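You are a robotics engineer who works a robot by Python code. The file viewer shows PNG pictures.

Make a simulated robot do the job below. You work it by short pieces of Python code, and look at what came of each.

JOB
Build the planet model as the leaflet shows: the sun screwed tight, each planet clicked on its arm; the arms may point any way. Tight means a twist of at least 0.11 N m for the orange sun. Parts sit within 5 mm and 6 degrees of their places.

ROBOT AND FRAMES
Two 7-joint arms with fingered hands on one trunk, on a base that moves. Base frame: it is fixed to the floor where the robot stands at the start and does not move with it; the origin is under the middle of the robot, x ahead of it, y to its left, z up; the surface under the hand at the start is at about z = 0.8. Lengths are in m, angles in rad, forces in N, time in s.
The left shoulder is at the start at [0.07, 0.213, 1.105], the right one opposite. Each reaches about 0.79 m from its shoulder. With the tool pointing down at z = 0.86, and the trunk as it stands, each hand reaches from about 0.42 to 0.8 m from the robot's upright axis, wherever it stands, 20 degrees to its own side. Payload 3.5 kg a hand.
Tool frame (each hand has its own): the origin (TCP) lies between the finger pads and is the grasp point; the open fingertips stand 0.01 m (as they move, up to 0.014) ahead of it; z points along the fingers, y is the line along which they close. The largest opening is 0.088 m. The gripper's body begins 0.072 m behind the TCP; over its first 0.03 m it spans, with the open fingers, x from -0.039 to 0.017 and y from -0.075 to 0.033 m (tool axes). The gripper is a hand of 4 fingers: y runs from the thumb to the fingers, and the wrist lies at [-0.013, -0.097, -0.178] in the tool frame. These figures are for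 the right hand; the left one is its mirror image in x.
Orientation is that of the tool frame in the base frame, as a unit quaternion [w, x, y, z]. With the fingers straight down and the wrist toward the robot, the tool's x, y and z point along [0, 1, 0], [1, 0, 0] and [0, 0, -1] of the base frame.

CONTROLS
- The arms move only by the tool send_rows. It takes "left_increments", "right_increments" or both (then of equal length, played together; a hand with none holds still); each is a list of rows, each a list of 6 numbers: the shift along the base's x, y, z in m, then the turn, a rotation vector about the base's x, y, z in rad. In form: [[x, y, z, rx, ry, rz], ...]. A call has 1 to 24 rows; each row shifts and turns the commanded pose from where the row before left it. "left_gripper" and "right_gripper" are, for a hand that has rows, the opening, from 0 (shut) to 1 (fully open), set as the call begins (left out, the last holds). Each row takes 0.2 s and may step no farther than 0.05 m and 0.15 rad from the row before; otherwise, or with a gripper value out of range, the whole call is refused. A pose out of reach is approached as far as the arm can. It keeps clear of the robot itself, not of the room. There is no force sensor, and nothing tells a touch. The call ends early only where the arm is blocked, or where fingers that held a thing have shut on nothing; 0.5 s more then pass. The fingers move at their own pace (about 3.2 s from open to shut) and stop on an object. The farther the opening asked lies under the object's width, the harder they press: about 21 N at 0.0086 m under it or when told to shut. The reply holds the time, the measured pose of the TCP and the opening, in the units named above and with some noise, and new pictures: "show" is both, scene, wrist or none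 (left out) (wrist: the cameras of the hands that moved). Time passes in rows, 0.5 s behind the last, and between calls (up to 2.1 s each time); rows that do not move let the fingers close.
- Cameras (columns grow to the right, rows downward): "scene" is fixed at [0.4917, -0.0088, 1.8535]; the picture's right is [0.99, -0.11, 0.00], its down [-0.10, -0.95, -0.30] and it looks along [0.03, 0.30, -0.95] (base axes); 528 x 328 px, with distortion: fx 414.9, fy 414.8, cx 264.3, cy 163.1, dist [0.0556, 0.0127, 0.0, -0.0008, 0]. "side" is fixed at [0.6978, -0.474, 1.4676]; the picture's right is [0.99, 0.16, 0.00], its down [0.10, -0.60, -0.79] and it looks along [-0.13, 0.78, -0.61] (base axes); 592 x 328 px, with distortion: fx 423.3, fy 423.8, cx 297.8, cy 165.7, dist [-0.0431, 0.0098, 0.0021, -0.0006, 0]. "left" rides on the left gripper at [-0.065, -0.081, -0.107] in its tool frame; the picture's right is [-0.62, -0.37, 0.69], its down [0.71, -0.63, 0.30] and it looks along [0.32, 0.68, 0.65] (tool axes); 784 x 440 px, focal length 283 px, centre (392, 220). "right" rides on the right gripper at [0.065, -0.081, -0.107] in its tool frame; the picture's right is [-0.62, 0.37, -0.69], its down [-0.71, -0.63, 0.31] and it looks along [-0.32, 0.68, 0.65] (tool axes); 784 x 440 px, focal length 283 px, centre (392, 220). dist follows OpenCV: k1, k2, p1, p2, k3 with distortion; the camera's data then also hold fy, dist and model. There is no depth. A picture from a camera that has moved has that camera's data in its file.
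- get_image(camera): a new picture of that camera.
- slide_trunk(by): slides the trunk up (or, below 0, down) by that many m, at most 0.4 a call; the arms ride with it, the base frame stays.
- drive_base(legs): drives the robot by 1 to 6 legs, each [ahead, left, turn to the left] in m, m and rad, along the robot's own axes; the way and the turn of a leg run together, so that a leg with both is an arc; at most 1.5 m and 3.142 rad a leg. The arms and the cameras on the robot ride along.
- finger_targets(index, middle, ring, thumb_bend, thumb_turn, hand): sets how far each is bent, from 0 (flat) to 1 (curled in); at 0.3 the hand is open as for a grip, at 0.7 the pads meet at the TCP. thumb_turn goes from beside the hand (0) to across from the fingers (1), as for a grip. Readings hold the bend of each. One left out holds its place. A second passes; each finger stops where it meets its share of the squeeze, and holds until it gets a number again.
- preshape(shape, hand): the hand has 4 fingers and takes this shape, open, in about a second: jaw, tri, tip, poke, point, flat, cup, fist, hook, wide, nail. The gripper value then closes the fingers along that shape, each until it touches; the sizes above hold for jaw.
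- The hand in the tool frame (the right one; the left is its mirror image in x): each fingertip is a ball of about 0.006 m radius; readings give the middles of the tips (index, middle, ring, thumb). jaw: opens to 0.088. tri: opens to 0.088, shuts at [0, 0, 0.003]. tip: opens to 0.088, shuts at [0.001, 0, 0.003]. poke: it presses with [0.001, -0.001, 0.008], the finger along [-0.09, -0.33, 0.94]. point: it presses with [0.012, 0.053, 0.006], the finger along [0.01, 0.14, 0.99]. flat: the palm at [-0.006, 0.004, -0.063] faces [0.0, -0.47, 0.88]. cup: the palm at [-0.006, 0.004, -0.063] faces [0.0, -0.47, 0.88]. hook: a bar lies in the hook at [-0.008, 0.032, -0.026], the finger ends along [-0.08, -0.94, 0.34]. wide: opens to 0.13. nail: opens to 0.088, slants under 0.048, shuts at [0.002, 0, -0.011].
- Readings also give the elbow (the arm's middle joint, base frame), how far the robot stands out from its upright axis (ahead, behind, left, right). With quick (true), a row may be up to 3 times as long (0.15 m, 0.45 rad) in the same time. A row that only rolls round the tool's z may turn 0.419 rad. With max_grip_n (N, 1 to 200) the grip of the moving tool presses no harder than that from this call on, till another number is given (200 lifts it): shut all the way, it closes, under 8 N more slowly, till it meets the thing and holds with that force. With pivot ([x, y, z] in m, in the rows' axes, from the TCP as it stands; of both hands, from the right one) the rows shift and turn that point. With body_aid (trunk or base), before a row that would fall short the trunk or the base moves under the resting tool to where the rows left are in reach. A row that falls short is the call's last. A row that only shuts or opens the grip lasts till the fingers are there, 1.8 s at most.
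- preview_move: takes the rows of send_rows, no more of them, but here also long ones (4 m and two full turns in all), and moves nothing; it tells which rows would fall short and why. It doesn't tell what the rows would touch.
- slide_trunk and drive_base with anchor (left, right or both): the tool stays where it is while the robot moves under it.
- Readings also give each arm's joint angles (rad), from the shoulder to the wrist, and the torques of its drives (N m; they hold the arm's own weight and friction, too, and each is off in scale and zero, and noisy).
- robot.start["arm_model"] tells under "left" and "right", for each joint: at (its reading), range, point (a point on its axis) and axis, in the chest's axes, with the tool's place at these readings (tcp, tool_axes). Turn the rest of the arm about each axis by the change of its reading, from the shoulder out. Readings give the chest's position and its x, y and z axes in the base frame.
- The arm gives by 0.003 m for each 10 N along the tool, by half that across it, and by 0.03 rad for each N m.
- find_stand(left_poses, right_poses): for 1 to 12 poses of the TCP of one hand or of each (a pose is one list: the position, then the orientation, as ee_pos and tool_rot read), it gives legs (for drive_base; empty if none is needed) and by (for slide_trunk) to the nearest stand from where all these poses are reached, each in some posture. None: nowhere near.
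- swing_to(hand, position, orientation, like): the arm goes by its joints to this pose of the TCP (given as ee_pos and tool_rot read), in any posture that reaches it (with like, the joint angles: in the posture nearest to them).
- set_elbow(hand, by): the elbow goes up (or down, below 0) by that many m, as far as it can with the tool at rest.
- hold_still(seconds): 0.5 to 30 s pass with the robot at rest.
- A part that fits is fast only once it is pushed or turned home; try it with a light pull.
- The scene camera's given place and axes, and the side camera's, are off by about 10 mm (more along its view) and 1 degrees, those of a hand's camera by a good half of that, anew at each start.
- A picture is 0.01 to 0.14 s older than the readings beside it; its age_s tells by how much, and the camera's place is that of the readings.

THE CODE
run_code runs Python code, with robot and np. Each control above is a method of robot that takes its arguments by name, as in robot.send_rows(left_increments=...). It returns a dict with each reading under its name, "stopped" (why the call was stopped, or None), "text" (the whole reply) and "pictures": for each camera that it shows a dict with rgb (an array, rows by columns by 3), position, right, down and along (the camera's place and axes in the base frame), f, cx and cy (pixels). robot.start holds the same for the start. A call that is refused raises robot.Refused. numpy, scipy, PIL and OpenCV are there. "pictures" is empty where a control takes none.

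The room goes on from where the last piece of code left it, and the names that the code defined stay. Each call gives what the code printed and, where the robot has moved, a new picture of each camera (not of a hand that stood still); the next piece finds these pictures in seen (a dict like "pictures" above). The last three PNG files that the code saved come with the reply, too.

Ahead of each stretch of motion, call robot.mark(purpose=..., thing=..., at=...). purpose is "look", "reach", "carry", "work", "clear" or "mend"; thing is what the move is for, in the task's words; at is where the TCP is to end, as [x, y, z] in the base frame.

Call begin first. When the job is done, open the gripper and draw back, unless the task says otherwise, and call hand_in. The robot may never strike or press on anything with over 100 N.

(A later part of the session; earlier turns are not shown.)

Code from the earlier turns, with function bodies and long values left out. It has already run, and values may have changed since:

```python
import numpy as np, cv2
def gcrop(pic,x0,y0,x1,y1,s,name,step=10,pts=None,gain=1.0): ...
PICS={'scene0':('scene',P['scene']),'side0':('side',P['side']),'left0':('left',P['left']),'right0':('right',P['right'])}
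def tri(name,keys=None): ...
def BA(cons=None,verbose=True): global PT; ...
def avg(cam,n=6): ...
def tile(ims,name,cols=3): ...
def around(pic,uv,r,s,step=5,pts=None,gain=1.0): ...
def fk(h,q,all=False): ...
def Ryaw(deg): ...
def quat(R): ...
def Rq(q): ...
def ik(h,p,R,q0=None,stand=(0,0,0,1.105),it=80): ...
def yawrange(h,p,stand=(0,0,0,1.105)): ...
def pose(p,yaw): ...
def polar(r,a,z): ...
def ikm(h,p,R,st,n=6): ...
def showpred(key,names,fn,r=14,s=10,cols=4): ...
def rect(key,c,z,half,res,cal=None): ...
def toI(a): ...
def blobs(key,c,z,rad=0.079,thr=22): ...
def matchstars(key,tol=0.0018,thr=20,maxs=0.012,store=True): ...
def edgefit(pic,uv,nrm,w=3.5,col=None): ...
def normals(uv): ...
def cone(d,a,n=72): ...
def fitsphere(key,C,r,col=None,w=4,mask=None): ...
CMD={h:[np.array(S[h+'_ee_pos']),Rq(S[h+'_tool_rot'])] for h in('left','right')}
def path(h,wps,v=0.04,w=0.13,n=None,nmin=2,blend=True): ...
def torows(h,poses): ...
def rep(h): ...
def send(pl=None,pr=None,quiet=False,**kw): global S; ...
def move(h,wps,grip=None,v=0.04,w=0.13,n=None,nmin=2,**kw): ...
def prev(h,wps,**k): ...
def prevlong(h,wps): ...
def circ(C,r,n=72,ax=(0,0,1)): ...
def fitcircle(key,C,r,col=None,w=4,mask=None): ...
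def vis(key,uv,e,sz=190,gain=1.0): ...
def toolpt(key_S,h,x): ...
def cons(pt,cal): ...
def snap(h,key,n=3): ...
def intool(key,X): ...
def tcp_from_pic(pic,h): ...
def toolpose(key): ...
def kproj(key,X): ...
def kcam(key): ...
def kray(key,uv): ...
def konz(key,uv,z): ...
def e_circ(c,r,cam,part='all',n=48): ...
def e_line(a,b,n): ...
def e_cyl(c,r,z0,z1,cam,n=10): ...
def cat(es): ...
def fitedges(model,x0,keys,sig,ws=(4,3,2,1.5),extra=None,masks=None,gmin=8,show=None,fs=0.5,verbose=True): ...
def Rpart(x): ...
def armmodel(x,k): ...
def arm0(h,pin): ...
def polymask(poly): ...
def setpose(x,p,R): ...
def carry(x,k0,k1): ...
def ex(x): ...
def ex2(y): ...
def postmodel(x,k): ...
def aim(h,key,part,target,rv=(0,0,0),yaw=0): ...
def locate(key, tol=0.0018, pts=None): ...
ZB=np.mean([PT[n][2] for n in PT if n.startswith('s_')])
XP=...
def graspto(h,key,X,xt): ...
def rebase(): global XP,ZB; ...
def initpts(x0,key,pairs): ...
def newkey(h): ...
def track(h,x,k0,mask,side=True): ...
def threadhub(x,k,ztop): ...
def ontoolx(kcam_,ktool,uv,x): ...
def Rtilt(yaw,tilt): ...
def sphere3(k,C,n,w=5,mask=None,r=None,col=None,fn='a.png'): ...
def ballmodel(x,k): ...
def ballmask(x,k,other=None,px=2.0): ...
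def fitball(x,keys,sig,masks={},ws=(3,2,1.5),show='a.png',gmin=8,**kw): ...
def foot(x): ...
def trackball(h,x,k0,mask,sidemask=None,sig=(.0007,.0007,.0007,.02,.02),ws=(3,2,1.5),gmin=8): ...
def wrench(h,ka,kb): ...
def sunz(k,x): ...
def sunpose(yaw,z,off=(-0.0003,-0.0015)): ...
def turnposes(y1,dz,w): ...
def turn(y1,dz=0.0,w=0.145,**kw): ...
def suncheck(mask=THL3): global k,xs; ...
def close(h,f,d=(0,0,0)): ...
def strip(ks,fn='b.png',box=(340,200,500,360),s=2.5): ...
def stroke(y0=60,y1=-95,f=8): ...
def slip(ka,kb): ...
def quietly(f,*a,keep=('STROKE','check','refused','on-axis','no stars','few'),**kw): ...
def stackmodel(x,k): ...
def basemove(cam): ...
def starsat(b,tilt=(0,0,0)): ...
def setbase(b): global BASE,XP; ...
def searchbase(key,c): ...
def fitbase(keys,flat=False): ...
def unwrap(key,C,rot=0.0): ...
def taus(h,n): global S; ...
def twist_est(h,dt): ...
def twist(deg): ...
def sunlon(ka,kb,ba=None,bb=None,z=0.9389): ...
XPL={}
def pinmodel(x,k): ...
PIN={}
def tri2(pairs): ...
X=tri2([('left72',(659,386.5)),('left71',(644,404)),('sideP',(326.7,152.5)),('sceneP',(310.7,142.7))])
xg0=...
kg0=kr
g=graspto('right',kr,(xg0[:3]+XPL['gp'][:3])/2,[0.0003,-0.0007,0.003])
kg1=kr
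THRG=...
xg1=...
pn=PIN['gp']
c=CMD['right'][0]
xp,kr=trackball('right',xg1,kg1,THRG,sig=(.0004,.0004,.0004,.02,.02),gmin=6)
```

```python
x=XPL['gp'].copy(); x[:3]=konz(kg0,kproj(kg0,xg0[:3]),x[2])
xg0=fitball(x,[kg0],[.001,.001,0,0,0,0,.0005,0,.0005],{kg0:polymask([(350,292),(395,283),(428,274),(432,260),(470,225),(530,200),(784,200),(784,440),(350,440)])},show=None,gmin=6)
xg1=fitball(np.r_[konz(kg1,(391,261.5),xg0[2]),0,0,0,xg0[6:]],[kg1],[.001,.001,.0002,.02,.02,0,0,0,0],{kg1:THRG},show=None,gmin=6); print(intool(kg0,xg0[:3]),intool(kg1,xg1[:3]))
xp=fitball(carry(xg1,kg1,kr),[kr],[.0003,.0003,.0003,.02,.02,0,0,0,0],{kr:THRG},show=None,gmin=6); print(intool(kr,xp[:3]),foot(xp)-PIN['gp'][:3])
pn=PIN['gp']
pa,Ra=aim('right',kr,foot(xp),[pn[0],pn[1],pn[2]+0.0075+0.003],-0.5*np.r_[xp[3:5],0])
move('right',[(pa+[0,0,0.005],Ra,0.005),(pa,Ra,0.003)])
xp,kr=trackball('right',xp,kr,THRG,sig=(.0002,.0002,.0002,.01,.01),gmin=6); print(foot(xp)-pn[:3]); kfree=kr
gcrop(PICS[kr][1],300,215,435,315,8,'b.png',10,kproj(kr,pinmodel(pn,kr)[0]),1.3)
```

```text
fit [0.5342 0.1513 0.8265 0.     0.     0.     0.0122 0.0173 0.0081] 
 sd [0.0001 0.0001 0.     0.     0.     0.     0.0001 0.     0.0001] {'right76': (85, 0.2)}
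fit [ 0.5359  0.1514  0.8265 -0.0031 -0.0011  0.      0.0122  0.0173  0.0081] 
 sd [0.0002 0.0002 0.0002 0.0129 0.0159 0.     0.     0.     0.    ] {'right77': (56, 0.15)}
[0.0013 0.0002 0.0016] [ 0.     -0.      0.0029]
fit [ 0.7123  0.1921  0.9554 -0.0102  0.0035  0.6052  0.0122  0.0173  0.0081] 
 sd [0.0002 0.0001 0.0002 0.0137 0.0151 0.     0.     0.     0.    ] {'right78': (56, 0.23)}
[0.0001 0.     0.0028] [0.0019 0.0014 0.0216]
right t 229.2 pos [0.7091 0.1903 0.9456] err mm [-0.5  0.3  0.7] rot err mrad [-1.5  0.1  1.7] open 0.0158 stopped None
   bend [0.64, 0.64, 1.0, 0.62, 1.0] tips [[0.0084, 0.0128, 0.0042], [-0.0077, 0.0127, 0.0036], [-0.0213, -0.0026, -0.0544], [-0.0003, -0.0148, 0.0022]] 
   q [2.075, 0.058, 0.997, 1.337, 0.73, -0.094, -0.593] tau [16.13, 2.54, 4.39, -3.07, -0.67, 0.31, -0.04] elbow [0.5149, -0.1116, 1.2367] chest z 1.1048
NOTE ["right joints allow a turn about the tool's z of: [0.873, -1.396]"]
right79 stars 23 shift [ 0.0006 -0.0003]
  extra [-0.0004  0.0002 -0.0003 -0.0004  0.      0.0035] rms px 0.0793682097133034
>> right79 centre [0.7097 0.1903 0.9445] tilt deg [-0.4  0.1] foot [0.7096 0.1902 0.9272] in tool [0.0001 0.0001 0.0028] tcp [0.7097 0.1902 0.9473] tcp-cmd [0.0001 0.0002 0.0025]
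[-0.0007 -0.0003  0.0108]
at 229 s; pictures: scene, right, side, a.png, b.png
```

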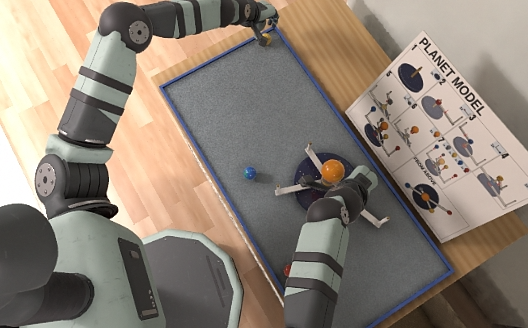

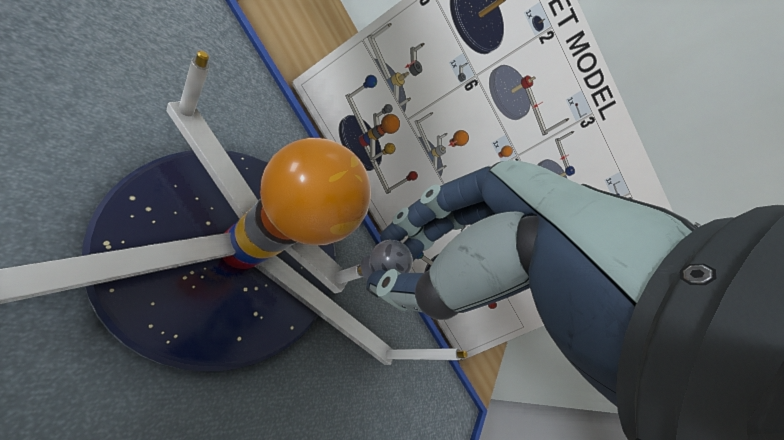

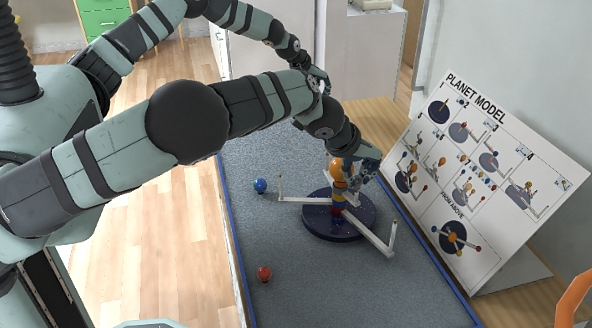

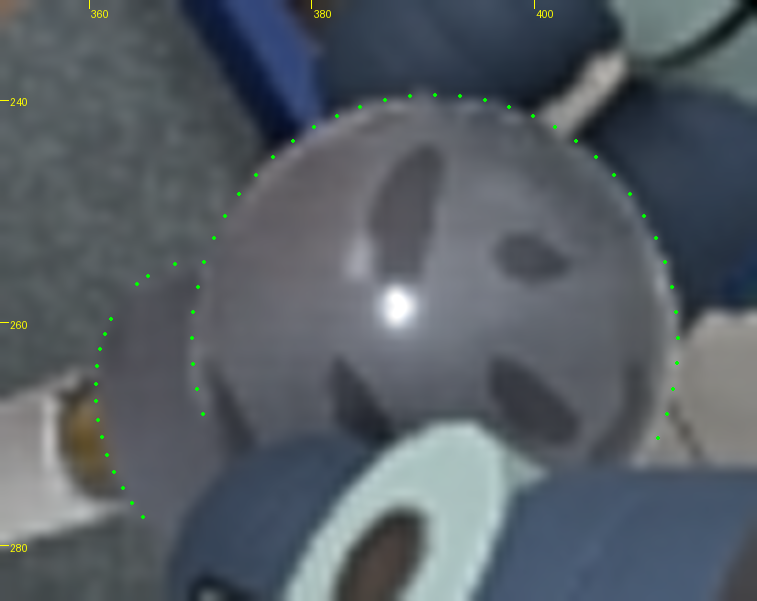

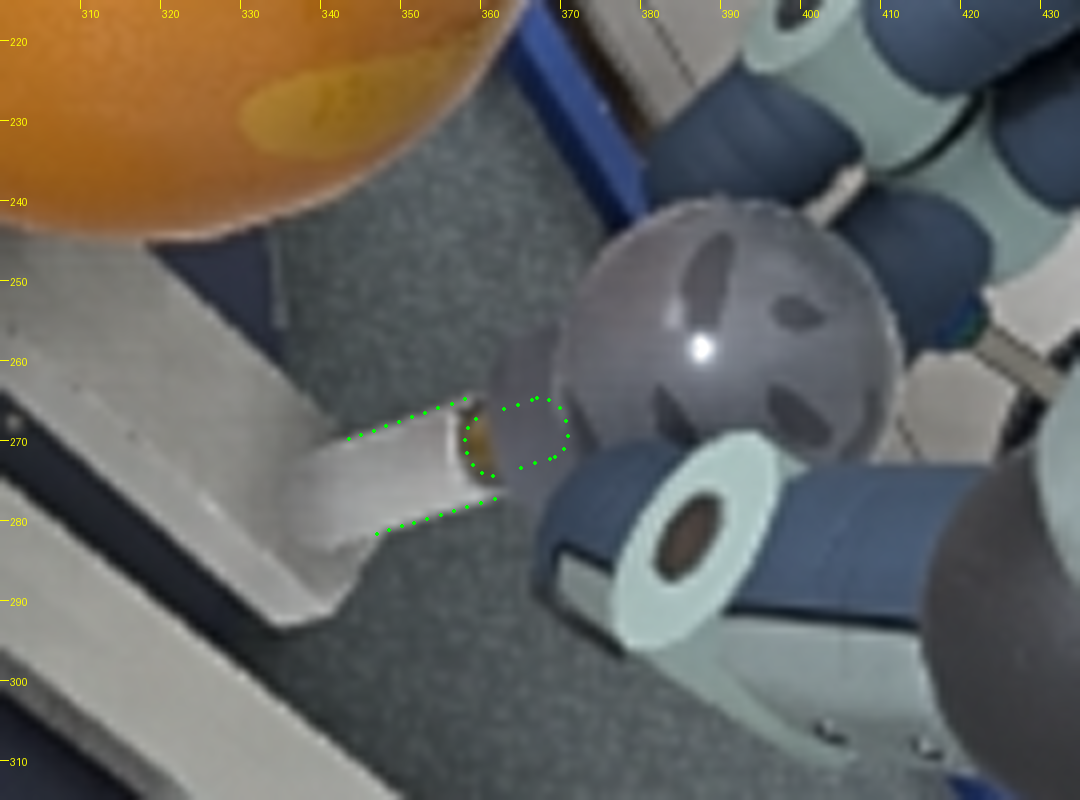

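```python
pa,Ra=aim('right',kr,foot(xp),[pn[0],pn[1],pn[2]+0.0035])
move('right',[(pa+[0,0,0.0055],Ra,0.002),(pa,Ra,0.0015)])
xp,kr=trackball('right',xp,kr,THRG,sig=(.0004,.0004,.0004,.03,.03),gmin=6); print(foot(xp)-pn[:3]); wrench('right',kfree,kr)
gcrop(PICS[kr][1],300,215,435,315,8,'a.png',10,kproj(kr,pinmodel(pn,kr)[0]),1.3)
```

```text
right t 230.8 pos [0.7091 0.1893 0.9386] err mm [-1.1 -1.   1. ] rot err mrad [-1.5  0.1  1.7] open 0.0159 stopped None
   bend [0.64, 0.64, 1.0, 0.61, 1.0] tips [[0.0084, 0.0128, 0.0042], [-0.0077, 0.0127, 0.0036], [-0.0213, -0.0026, -0.0544], [-0.0003, -0.0148, 0.0022]] 
   q [2.061, 0.056, 0.99, 1.337, 0.717, -0.08, -0.595] tau [14.95, 1.99, 4.2, -2.52, -0.73, 0.12, -0.04] elbow [0.5174, -0.112, 1.2313] chest z 1.1048
NOTE ["right joints allow a turn about the tool's z of: [0.873, -1.396]"]
right80 stars 22 shift [-0.0008 -0.0002]
  extra [ 0.0005  0.      0.0007 -0.0001 -0.0006  0.002 ] rms px 0.08253759537334344
>> right80 centre [0.7106 0.1903 0.9369] tilt deg [-1.1 -0.1] foot [0.7106 0.19   0.9196] in tool [0.0001 0.0002 0.0027] tcp [0.7105 0.1901 0.9396] tcp-cmd [ 0.0003 -0.0002  0.002 ]
[ 0.0003 -0.0005  0.0032]
   wrench on hand [ 0.1 -0.9  2.2] [-0.   -0.01 -0.02] dtau [-1.18 -0.55 -0.19  0.55 -0.06 -0.19  0.  ]
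at 231 s; pictures: scene, right, side, a.png
```

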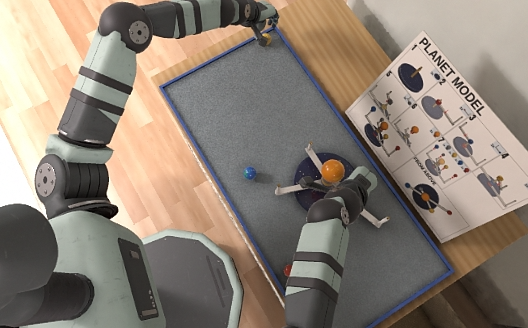

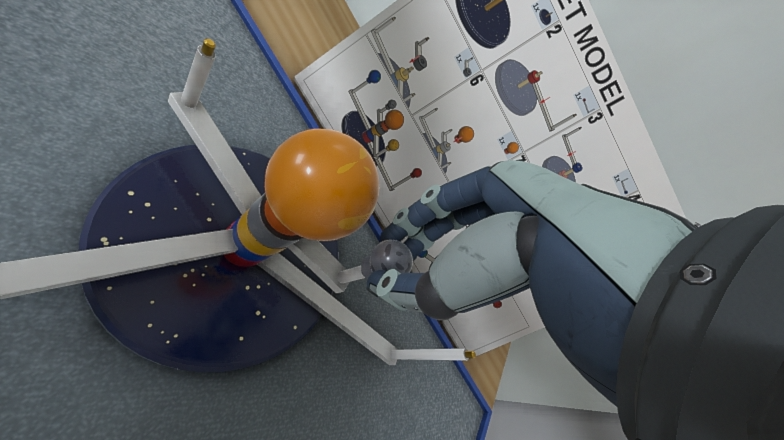

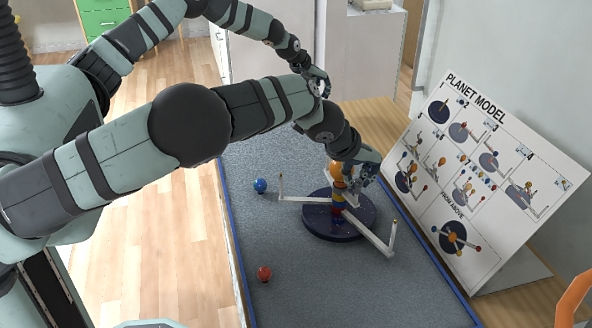

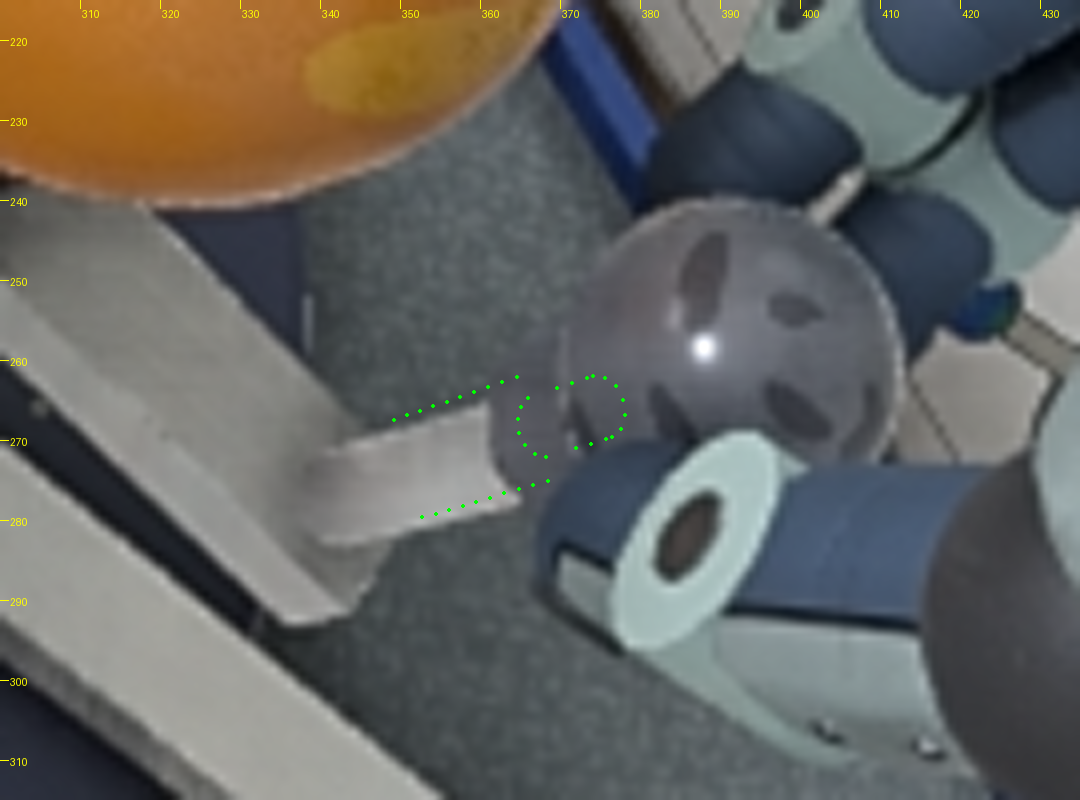

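```python
def endmodel(x,k):
    # x: hub middle(3), tilt2, heading, L, riser top, end, half width, bar top, bar bottom, riser r  (z from the hub's middle)
    R=Rpart(x); cam=R.T@(kcam(k)-x[:3]); L,zt,en,hw,bt,bb,rr=x[6:13]; s=np.sign(cam[1]); a=max(0.022,L-0.07)
    es=[e_line([a,s*hw,bb],[L+en-.001,s*hw,bb],14),e_line([a,-s*hw,bt],[L-.010,-s*hw,bt],12),e_cyl([L,0],rr,bt+0.009,zt-0.001,cam,12),e_circ([L,0,bt],rr,cam,'near',20),
        e_line([L+en,s*hw,bb+.001],[L+en,s*hw,bt-.001],5),e_line([L+en,s*hw*.9,bt if cam[0]<L+en else bb],[L+en,-s*hw*.3,bt if cam[0]<L+en else bb],6)]
    X,T=cat(es); return x[:3]+X@R.T,T@R.T
def shoulder(x): return x[:3]+Rpart(x)@[x[6],0,x[7]]
def notball(xb,kk,other):
    c=kproj(kk,xb[:3]); f=kproj(kk,foot(xb)); sc=PICS[kk][1]['f']/np.linalg.norm(xb[:3]-kcam(kk))
    return lambda uv:(np.linalg.norm(uv-c,axis=1)>xb[6]*sc*1.04+2)&(np.linalg.norm(uv-f,axis=1)>xb[8]*sc*0.8+1)&other(uv)
XE={}
x0=np.r_[XP[:2],ZB+0.063,0,0,np.radians(-49.7),0.0545,0.0264,0.005,0.007,-0.0003,-0.0082,0.0041]
XE['gp']=fitedges(endmodel,x0,['right78','right79','right74','right73'],[.0003,.0003,.0003,.01,.01,.01,.0003,0,.001,.0005,.0005,.0005,0],ws=(3,2,1.5),gmin=10,masks={kk:(lambda uv:uv[:,0]<356) for kk in('right78','right79')},show='b.png',extra=lambda x:(shoulder(x)-pn[:3])/0.0002)
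def armnow(n,kk,xb,mask,ws=(6,4,2,1.5),x0=None):
    x=fitedges(endmodel,XE[n] if x0 is None else x0,[kk],[.0003,.0003,.0004,.04,.04,.03]+[0]*7,ws=ws,gmin=10,masks={kk:notball(xb,kk,mask)},show='a.png',verbose=False)
    rel=Rpart(x).T@(foot(xb)-shoulder(x)); print('   arm tilt',np.degrees(x[3:5]).round(1),'dir %.1f'%np.degrees(x[5]),'shoulder',shoulder(x),'foot in pin frame mm',(rel*1000).round(1)); return x
xe=armnow('gp',kr,xp,THRG)
```

```text
fit [ 0.6753  0.2319  0.8898  0.0008 -0.0154 -0.8604  0.0546  0.0264  0.007   0.0067  0.0009 -0.0081  0.0041] 
 sd [0.0002 0.0002 0.0002 0.0049 0.0056 0.0048 0.0002 0.     0.0002 0.0001 0.0002 0.0002 0.    ] {'right78': (68, 0.22), 'right79': (58, 0.13), 'right74': (71, 0.23), 'right73': (71, 0.32)}
   arm tilt [1.7 0.8] dir -50.2 shoulder [0.7105 0.1893 0.9144] foot in pin frame mm [-0.6  0.6  5.2]
at 231 s; pictures: b.png, a.png
```

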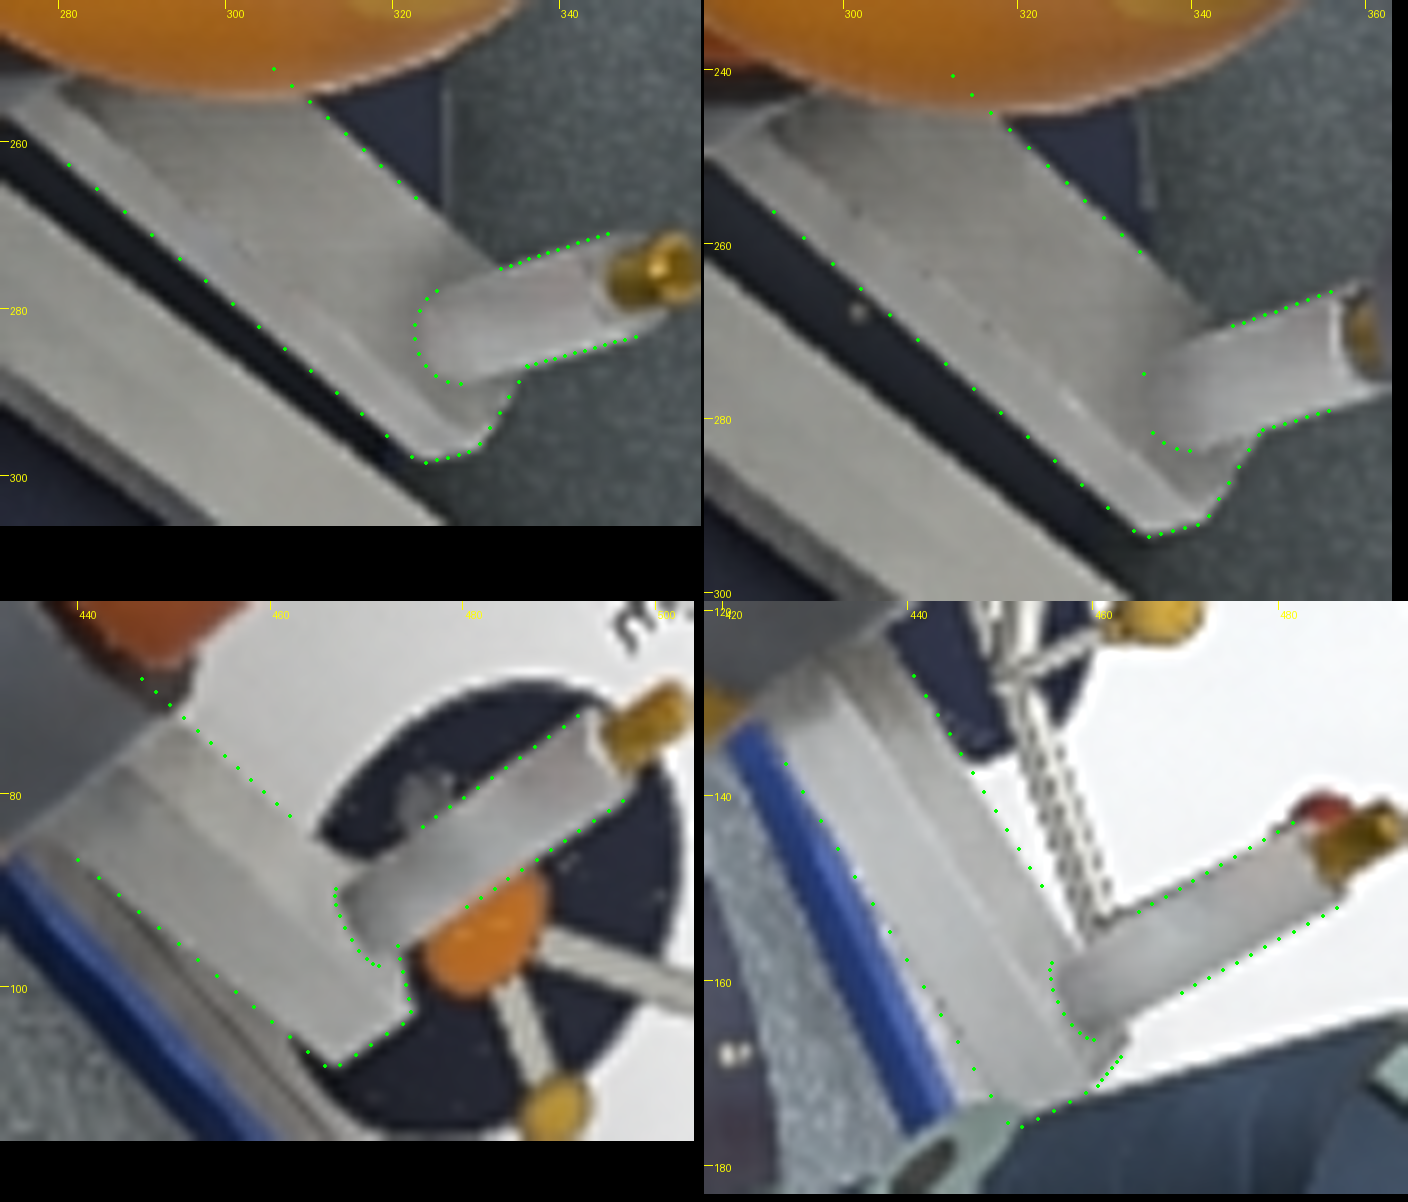

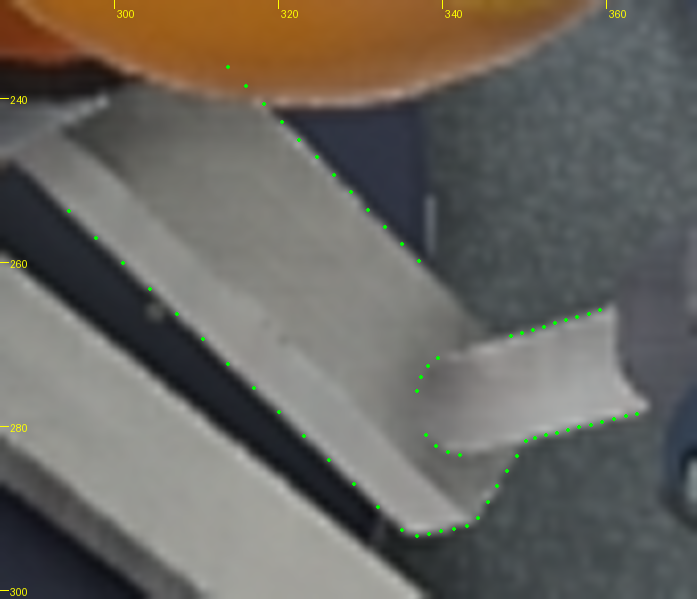

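```python
move('right',[(CMD['right'][0]+[0.0001,-0.0006,-0.0035],None,0.0015)])
xp,kr=trackball('right',xp,kr,THRG,sig=(.0004,.0004,.0005,.03,.03),gmin=6); wrench('right',kfree,kr); xe=armnow('gp',kr,xp,THRG,x0=xe)
gcrop(PICS[kr][1],220,180,435,315,5,'b.png',10,None,1.3)
```

```text
right t 232.1 pos [0.7101 0.1891 0.9345] err mm [-0.2 -0.6  0.4] rot err mrad [-1.5  0.1  1.7] open 0.0159 stopped None
   bend [0.64, 0.64, 1.0, 0.61, 1.0] tips [[0.0084, 0.0128, 0.0042], [-0.0077, 0.0127, 0.0036], [-0.0213, -0.0026, -0.0544], [-0.0003, -0.0148, 0.0022]] 
   q [2.056, 0.059, 0.984, 1.342, 0.712, -0.073, -0.595] tau [14.87, 1.31, 4.44, -2.99, -0.67, 0.38, 0.02] elbow [0.5186, -0.114, 1.2295] chest z 1.1048
NOTE ["right joints allow a turn about the tool's z of: [0.873, -1.396]"]
right81 stars 22 shift [ 0.0004 -0.0018]
  extra [-0.0002  0.0018 -0.0004 -0.0001 -0.0001  0.0032] rms px 0.09117887050985753
>> right81 centre [0.7108 0.1891 0.9329] tilt deg [-2.1  0.3] foot [0.7107 0.1884 0.9156] in tool [0.0001 0.0001 0.0027] tcp [0.7107 0.1889 0.9356] tcp-cmd [ 0.0004 -0.0008  0.0015]
   wrench on hand [-0.6 -1.8  2.2] [0.08 0.06 0.12] dtau [-1.26 -1.23  0.05  0.08  0.    0.07  0.06]
   arm tilt [1.9 0.7] dir -51.2 shoulder [0.7096 0.1885 0.9143] foot in pin frame mm [0.7 0.8 1.3]
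at 232 s; pictures: scene, right, side, a.png, b.png
```

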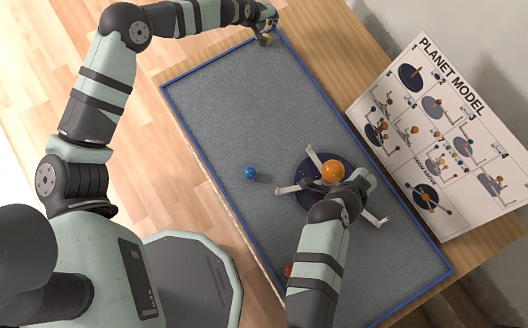

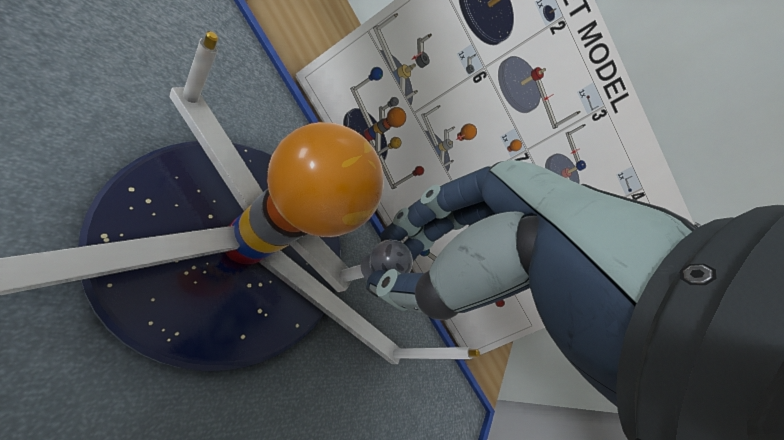

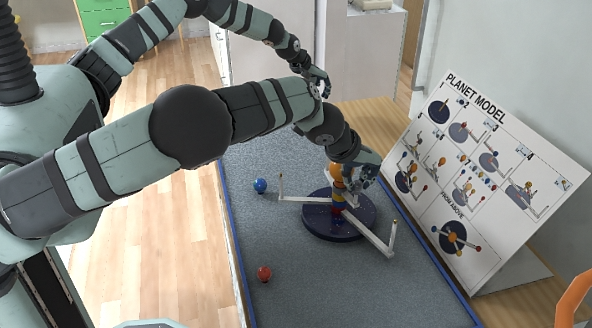

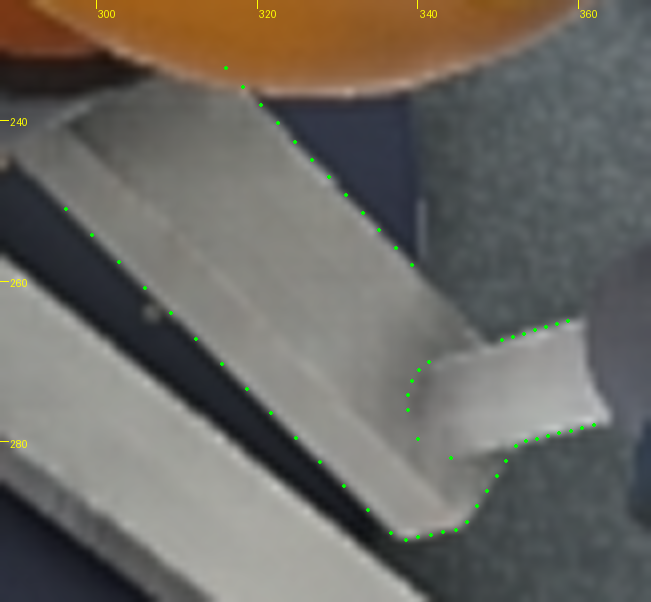

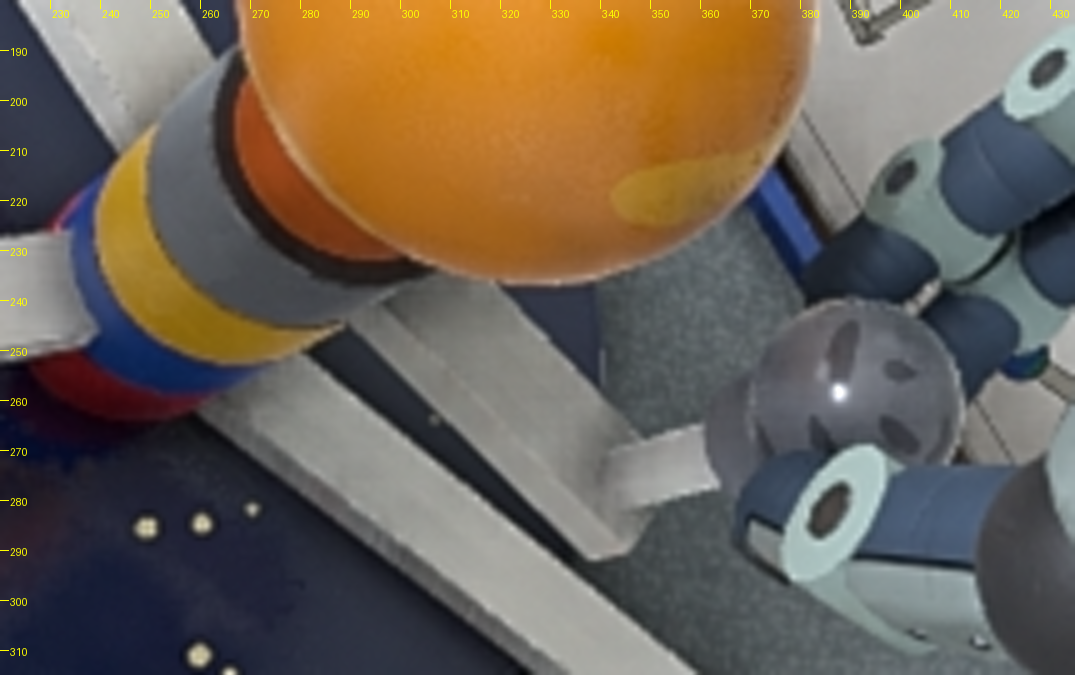

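```python
move('right',[(CMD['right'][0]+[0,0,-0.004],None,0.0015)])
xp,kr=trackball('right',xp,kr,THRG,sig=(.0004,.0004,.0006,.005,.005),gmin=6); wrench('right',kfree,kr); xe=armnow('gp',kr,xp,THRG,x0=xe)
gcrop(PICS[kr][1],220,180,435,315,5,'b.png',10,None,1.3)
```

```text
right t 233.3 pos [0.7104 0.1875 0.9328] err mm [ 0.1 -2.2  2.7] rot err mrad [1.2 1.  1.7] open 0.0144 stopped None
   bend [0.64, 0.65, 1.0, 0.62, 1.0] tips [[0.0077, 0.0121, 0.0025], [-0.0086, 0.0125, 0.0029], [-0.0213, -0.0026, -0.0544], [-0.0003, -0.0148, 0.0022]] 
   q [2.051, 0.059, 0.983, 1.344, 0.707, -0.066, -0.595] tau [12.72, 1.09, 3.48, -1.95, -0.49, -0.17, -0.04] elbow [0.5165, -0.1116, 1.2303] chest z 1.1065
NOTE ["right joints allow a turn about the tool's z of: [0.873, -1.396]"]
right82 stars 22 shift [ 0.001 -0.001]
  extra [-0.0009  0.0008  0.0004 -0.0001  0.0003  0.0034] rms px 0.08616421702084609
>> right82 centre [0.7107 0.1885 0.9313] tilt deg [-2.  0.] foot [0.7106 0.1879 0.914 ] in tool [-0.0004 -0.0002  0.0026] tcp [0.7105 0.1889 0.934 ] tcp-cmd [ 0.0002 -0.0008  0.0039]
   wrench on hand [-0.1 -1.6  6.1] [ 0.02 -0.03  0.  ] dtau [-3.41 -1.45 -0.91  1.12  0.18 -0.48  0.  ]
   arm tilt [2.1 0.9] dir -51.4 shoulder [0.7095 0.1883 0.9139] foot in pin frame mm [1.  0.6 0.1]
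at 233 s; pictures: scene, side, a.png, b.png
```

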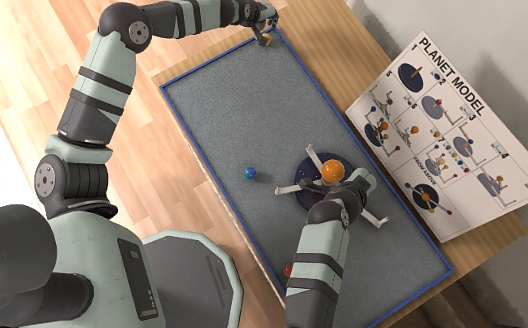

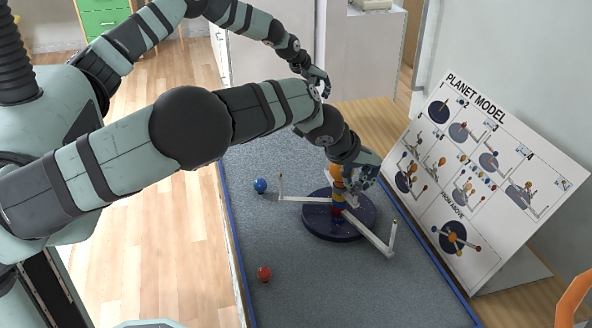

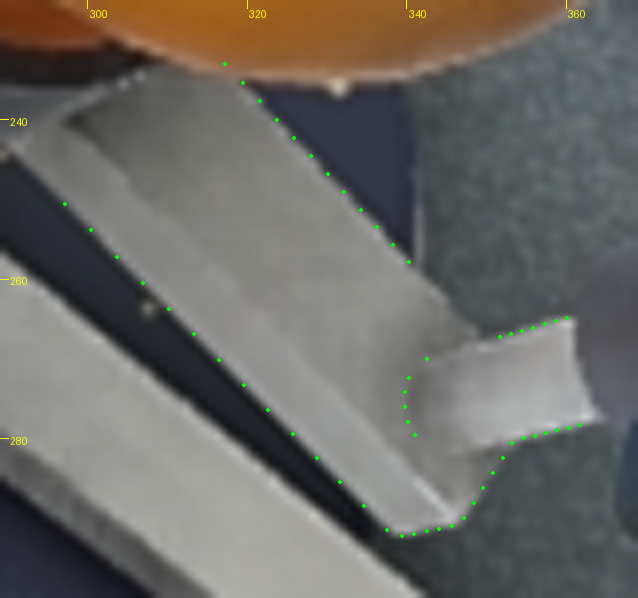

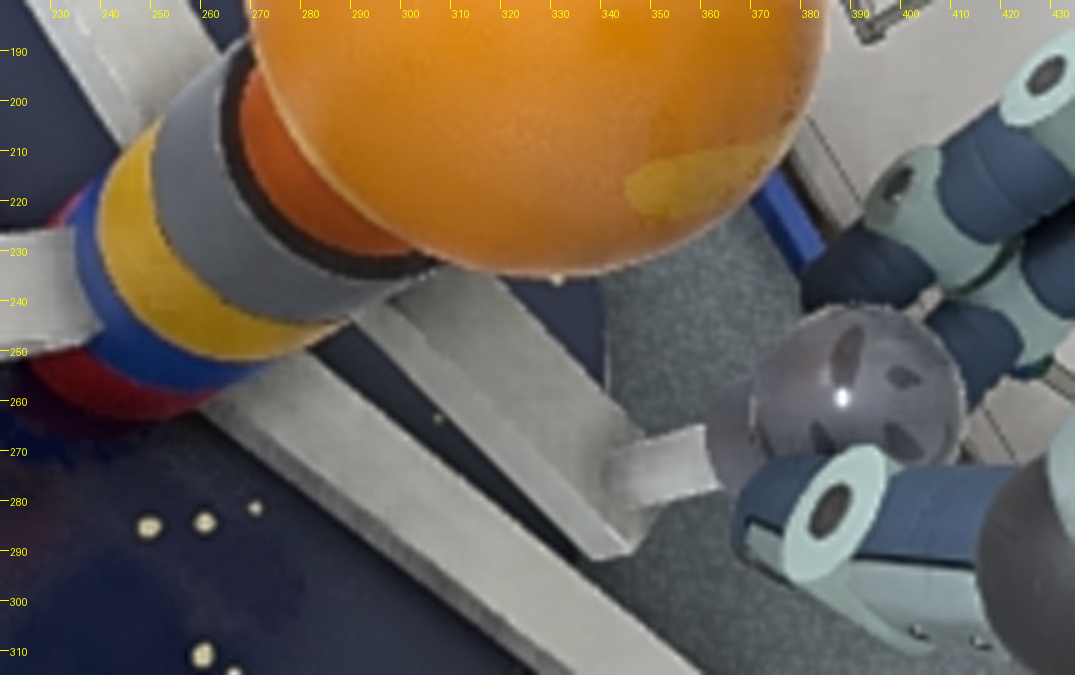

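```python
move('right',[(CMD['right'][0]+[0,0,-0.0018],None,0.001)])
xp,kr=trackball('right',xp,kr,THRG,sig=(.0004,.0004,.0006,.005,.005),gmin=6); wrench('right',kfree,kr); xe=armnow('gp',kr,xp,THRG,x0=xe); kpress=kr
robot.mark(purpose="work",thing="grey planet",at=[float(v) for v in CMD['right'][0]+[0,0,0.008]])
move('right',[(CMD['right'][0]+[-0.0009,0.0011,0.0085],None,0.002)])
xp,kr=trackball('right',xp,kr,THRG,sig=(.0004,.0004,.0006,.005,.005),gmin=6); wrench('right',kfree,kr); xe=armnow('gp',kr,xp,THRG,x0=np.r_[XE['gp'][:5],xe[5:]])
strip([kpress,kr],box=(290,215,435,315),s=4.5)
```

```text
right t 234.1 pos [0.7107 0.1877 0.9323] err mm [ 0.4 -2.   4. ] rot err mrad [ 0.3 -0.8  3.5] open 0.0151 stopped None
   bend [0.65, 0.65, 1.0, 0.62, 1.0] tips [[0.0077, 0.0121, 0.0025], [-0.0086, 0.0125, 0.0029], [-0.0213, -0.0026, -0.0544], [-0.0003, -0.0148, 0.0022]] 
   q [2.049, 0.058, 0.981, 1.339, 0.705, -0.068, -0.595] tau [12.07, -0.06, 3.15, -1.85, -0.6, -0.2, -0.03] elbow [0.5185, -0.109, 1.229] chest z 1.1065
NOTE ["right joints allow a turn about the tool's z of: [0.873, -1.396]"]
right83 stars 23 shift [ 0.001 -0.001]
  extra [-0.001   0.0008  0.0004 -0.0001 -0.      0.0034] rms px 0.11323389215366547
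>> right83 centre [0.7111 0.1883 0.9312] tilt deg [-2.  0.] foot [0.7111 0.1877 0.9139] in tool [-0.0007 -0.0003  0.0024] tcp [0.7108 0.1891 0.9335] tcp-cmd [ 0.0005 -0.0006  0.0053]
   wrench on hand [-0.8 -3.1  8.3] [ 0.06 -0.03  0.01] dtau [-4.06 -2.6  -1.24  1.22  0.07 -0.51  0.01]
   arm tilt [2.2 0.7] dir -51.3 shoulder [0.7095 0.1884 0.914 ] foot in pin frame mm [ 1.5  0.8 -0.1]
right t 235.5 pos [0.7074 0.1911 0.9369] err mm [-2.   0.3  0.1] rot err mrad [-3.3  0.9  1.7] open 0.0146 stopped None
   bend [0.65, 0.65, 1.0, 0.62, 1.0] tips [[0.0077, 0.0121, 0.0025], [-0.0086, 0.0125, 0.0029], [-0.0213, -0.0026, -0.0544], [-0.0003, -0.0148, 0.0022]] 
   q [2.063, 0.054, 0.988, 1.344, 0.716, -0.077, -0.586] tau [16.29, 1.8, 5.16, -2.81, -1.02, 0.34, 0.1] elbow [0.5163, -0.1127, 1.2314] chest z 1.1063
NOTE ["right joints allow a turn about the tool's z of: [0.873, -1.396]"]
right84 stars 23 shift [-0.0006 -0.0007]
  extra [ 0.0003  0.0004  0.0008  0.     -0.0009  0.0034] rms px 0.09878650700298569
>> right84 centre [0.7087 0.1902 0.9356] tilt deg [-2.3  0.2] foot [0.7086 0.1895 0.9182] in tool [-0.0006 -0.0004  0.0028] tcp [0.7085 0.1909 0.9384] tcp-cmd [-0.0009  0.0001  0.0016]
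   wrench on hand [ 0.8 -1.6 -0.2] [0.02 0.06 0.14] dtau [ 0.16 -0.74  0.77  0.26 -0.35  0.03  0.14]
   arm tilt [-1.2 -0.9] dir -51.7 shoulder [0.7087 0.1895 0.9175] foot in pin frame mm [-0.  -0.1  0.7]
at 236 s; pictures: scene, right, side, a.png, b.png
```

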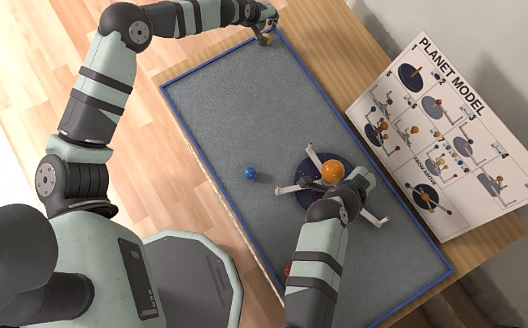

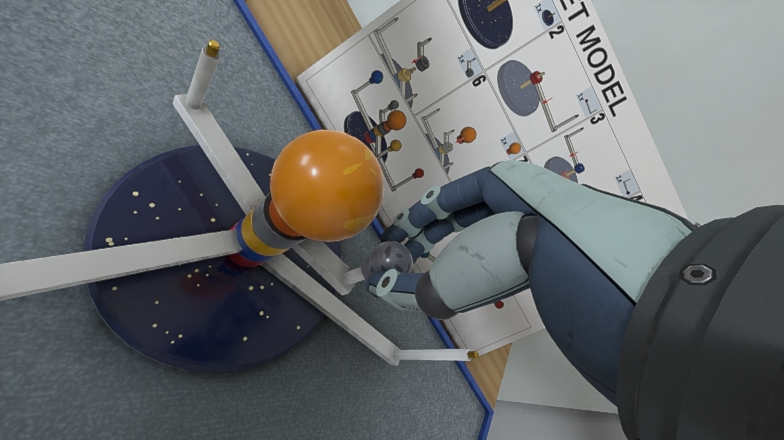

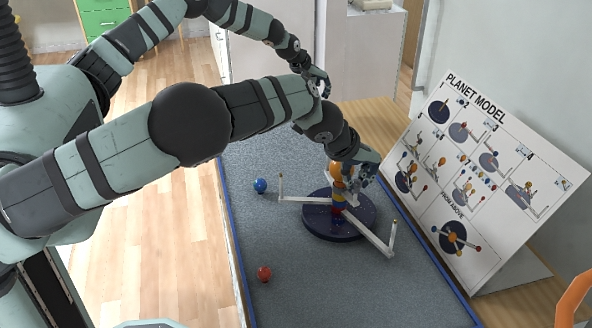

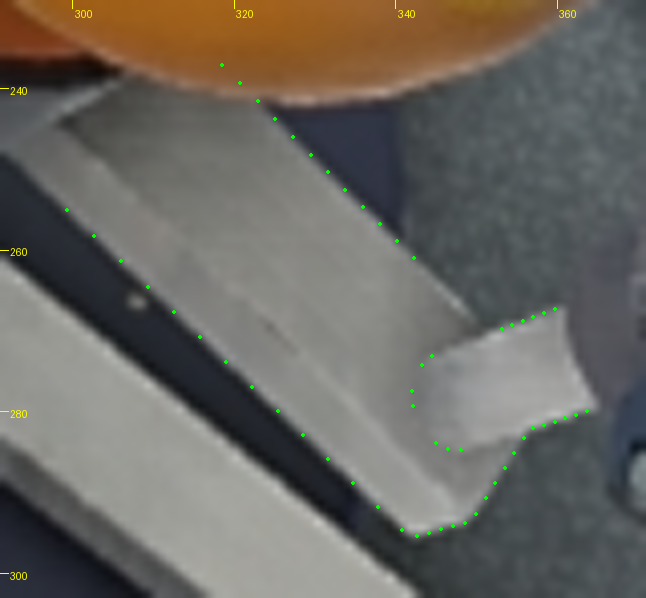

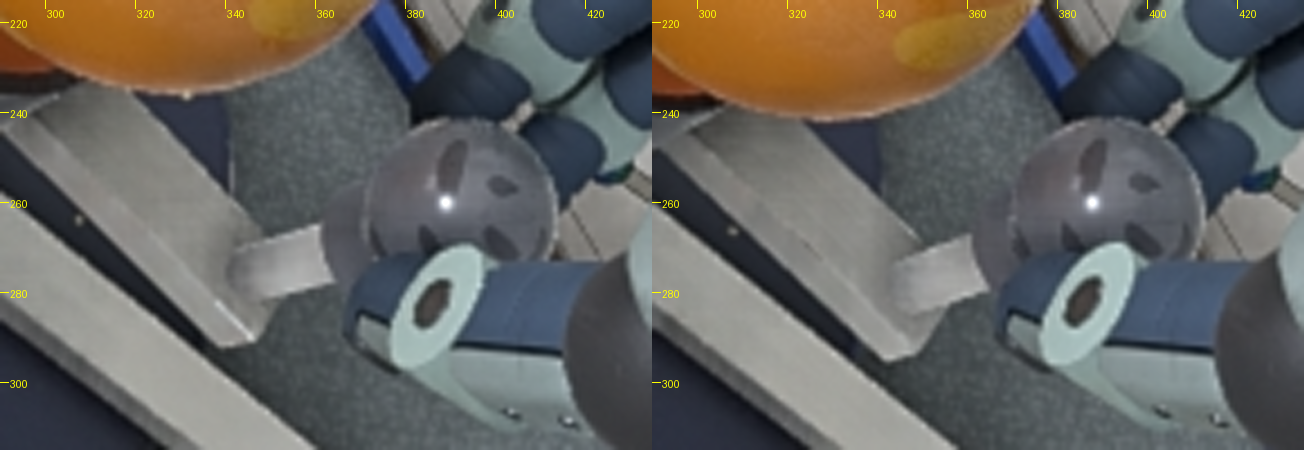

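```python
kp0=kr
move('right',[(CMD['right'][0]+[-0.0002,0.0002,0.0017],None,0.001)])
xp,kr=trackball('right',xp,kr,THRG,sig=(.0004,.0004,.0006,.005,.005),gmin=6); wrench('right',kfree,kr); xe=armnow('gp',kr,xp,THRG,x0=xe)
strip([kpress,kp0,kr],box=(320,225,425,305),s=4.5)
```

```text
right t 236.4 pos [0.7077 0.1914 0.9374] err mm [-1.5  0.4 -1.1] rot err mrad [-5.1  1.8  1.7] open 0.0145 stopped None
   bend [0.65, 0.65, 1.0, 0.62, 1.0] tips [[0.0077, 0.0121, 0.0025], [-0.0086, 0.0125, 0.0029], [-0.0213, -0.0026, -0.0544], [0.0001, -0.0157, 0.0014]] 
   q [2.063, 0.052, 0.986, 1.34, 0.716, -0.082, -0.588] tau [18.28, 2.52, 5.25, -4.91, -1.03, 0.87, -0.03] elbow [0.5163, -0.1127, 1.2314] chest z 1.1063
NOTE ["right joints allow a turn about the tool's z of: [0.873, -1.396]"]
right85 stars 22 shift [-0.0005 -0.0012]
  extra [ 0.0003  0.0009  0.0006  0.0002 -0.0007  0.0028] rms px 0.05787130762733625
>> right85 centre [0.709  0.1905 0.9356] tilt deg [-2.3  0.2] foot [0.7089 0.1898 0.9183] in tool [-0.0005 -0.0004  0.0032] tcp [0.709  0.1912 0.9389] tcp-cmd [-0.0003  0.0002  0.0004]
   wrench on hand [-1.7 -0.8 -3.7] [ 0.06 -0.02 -0.  ] dtau [ 2.15 -0.02  0.86 -1.84 -0.36  0.56  0.01]
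   arm tilt [-1.3 -0.9] dir -51.3 shoulder [0.7089 0.1898 0.9176] foot in pin frame mm [-0.   0.   0.7]
at 236 s; pictures: scene, side, a.png, b.png
```

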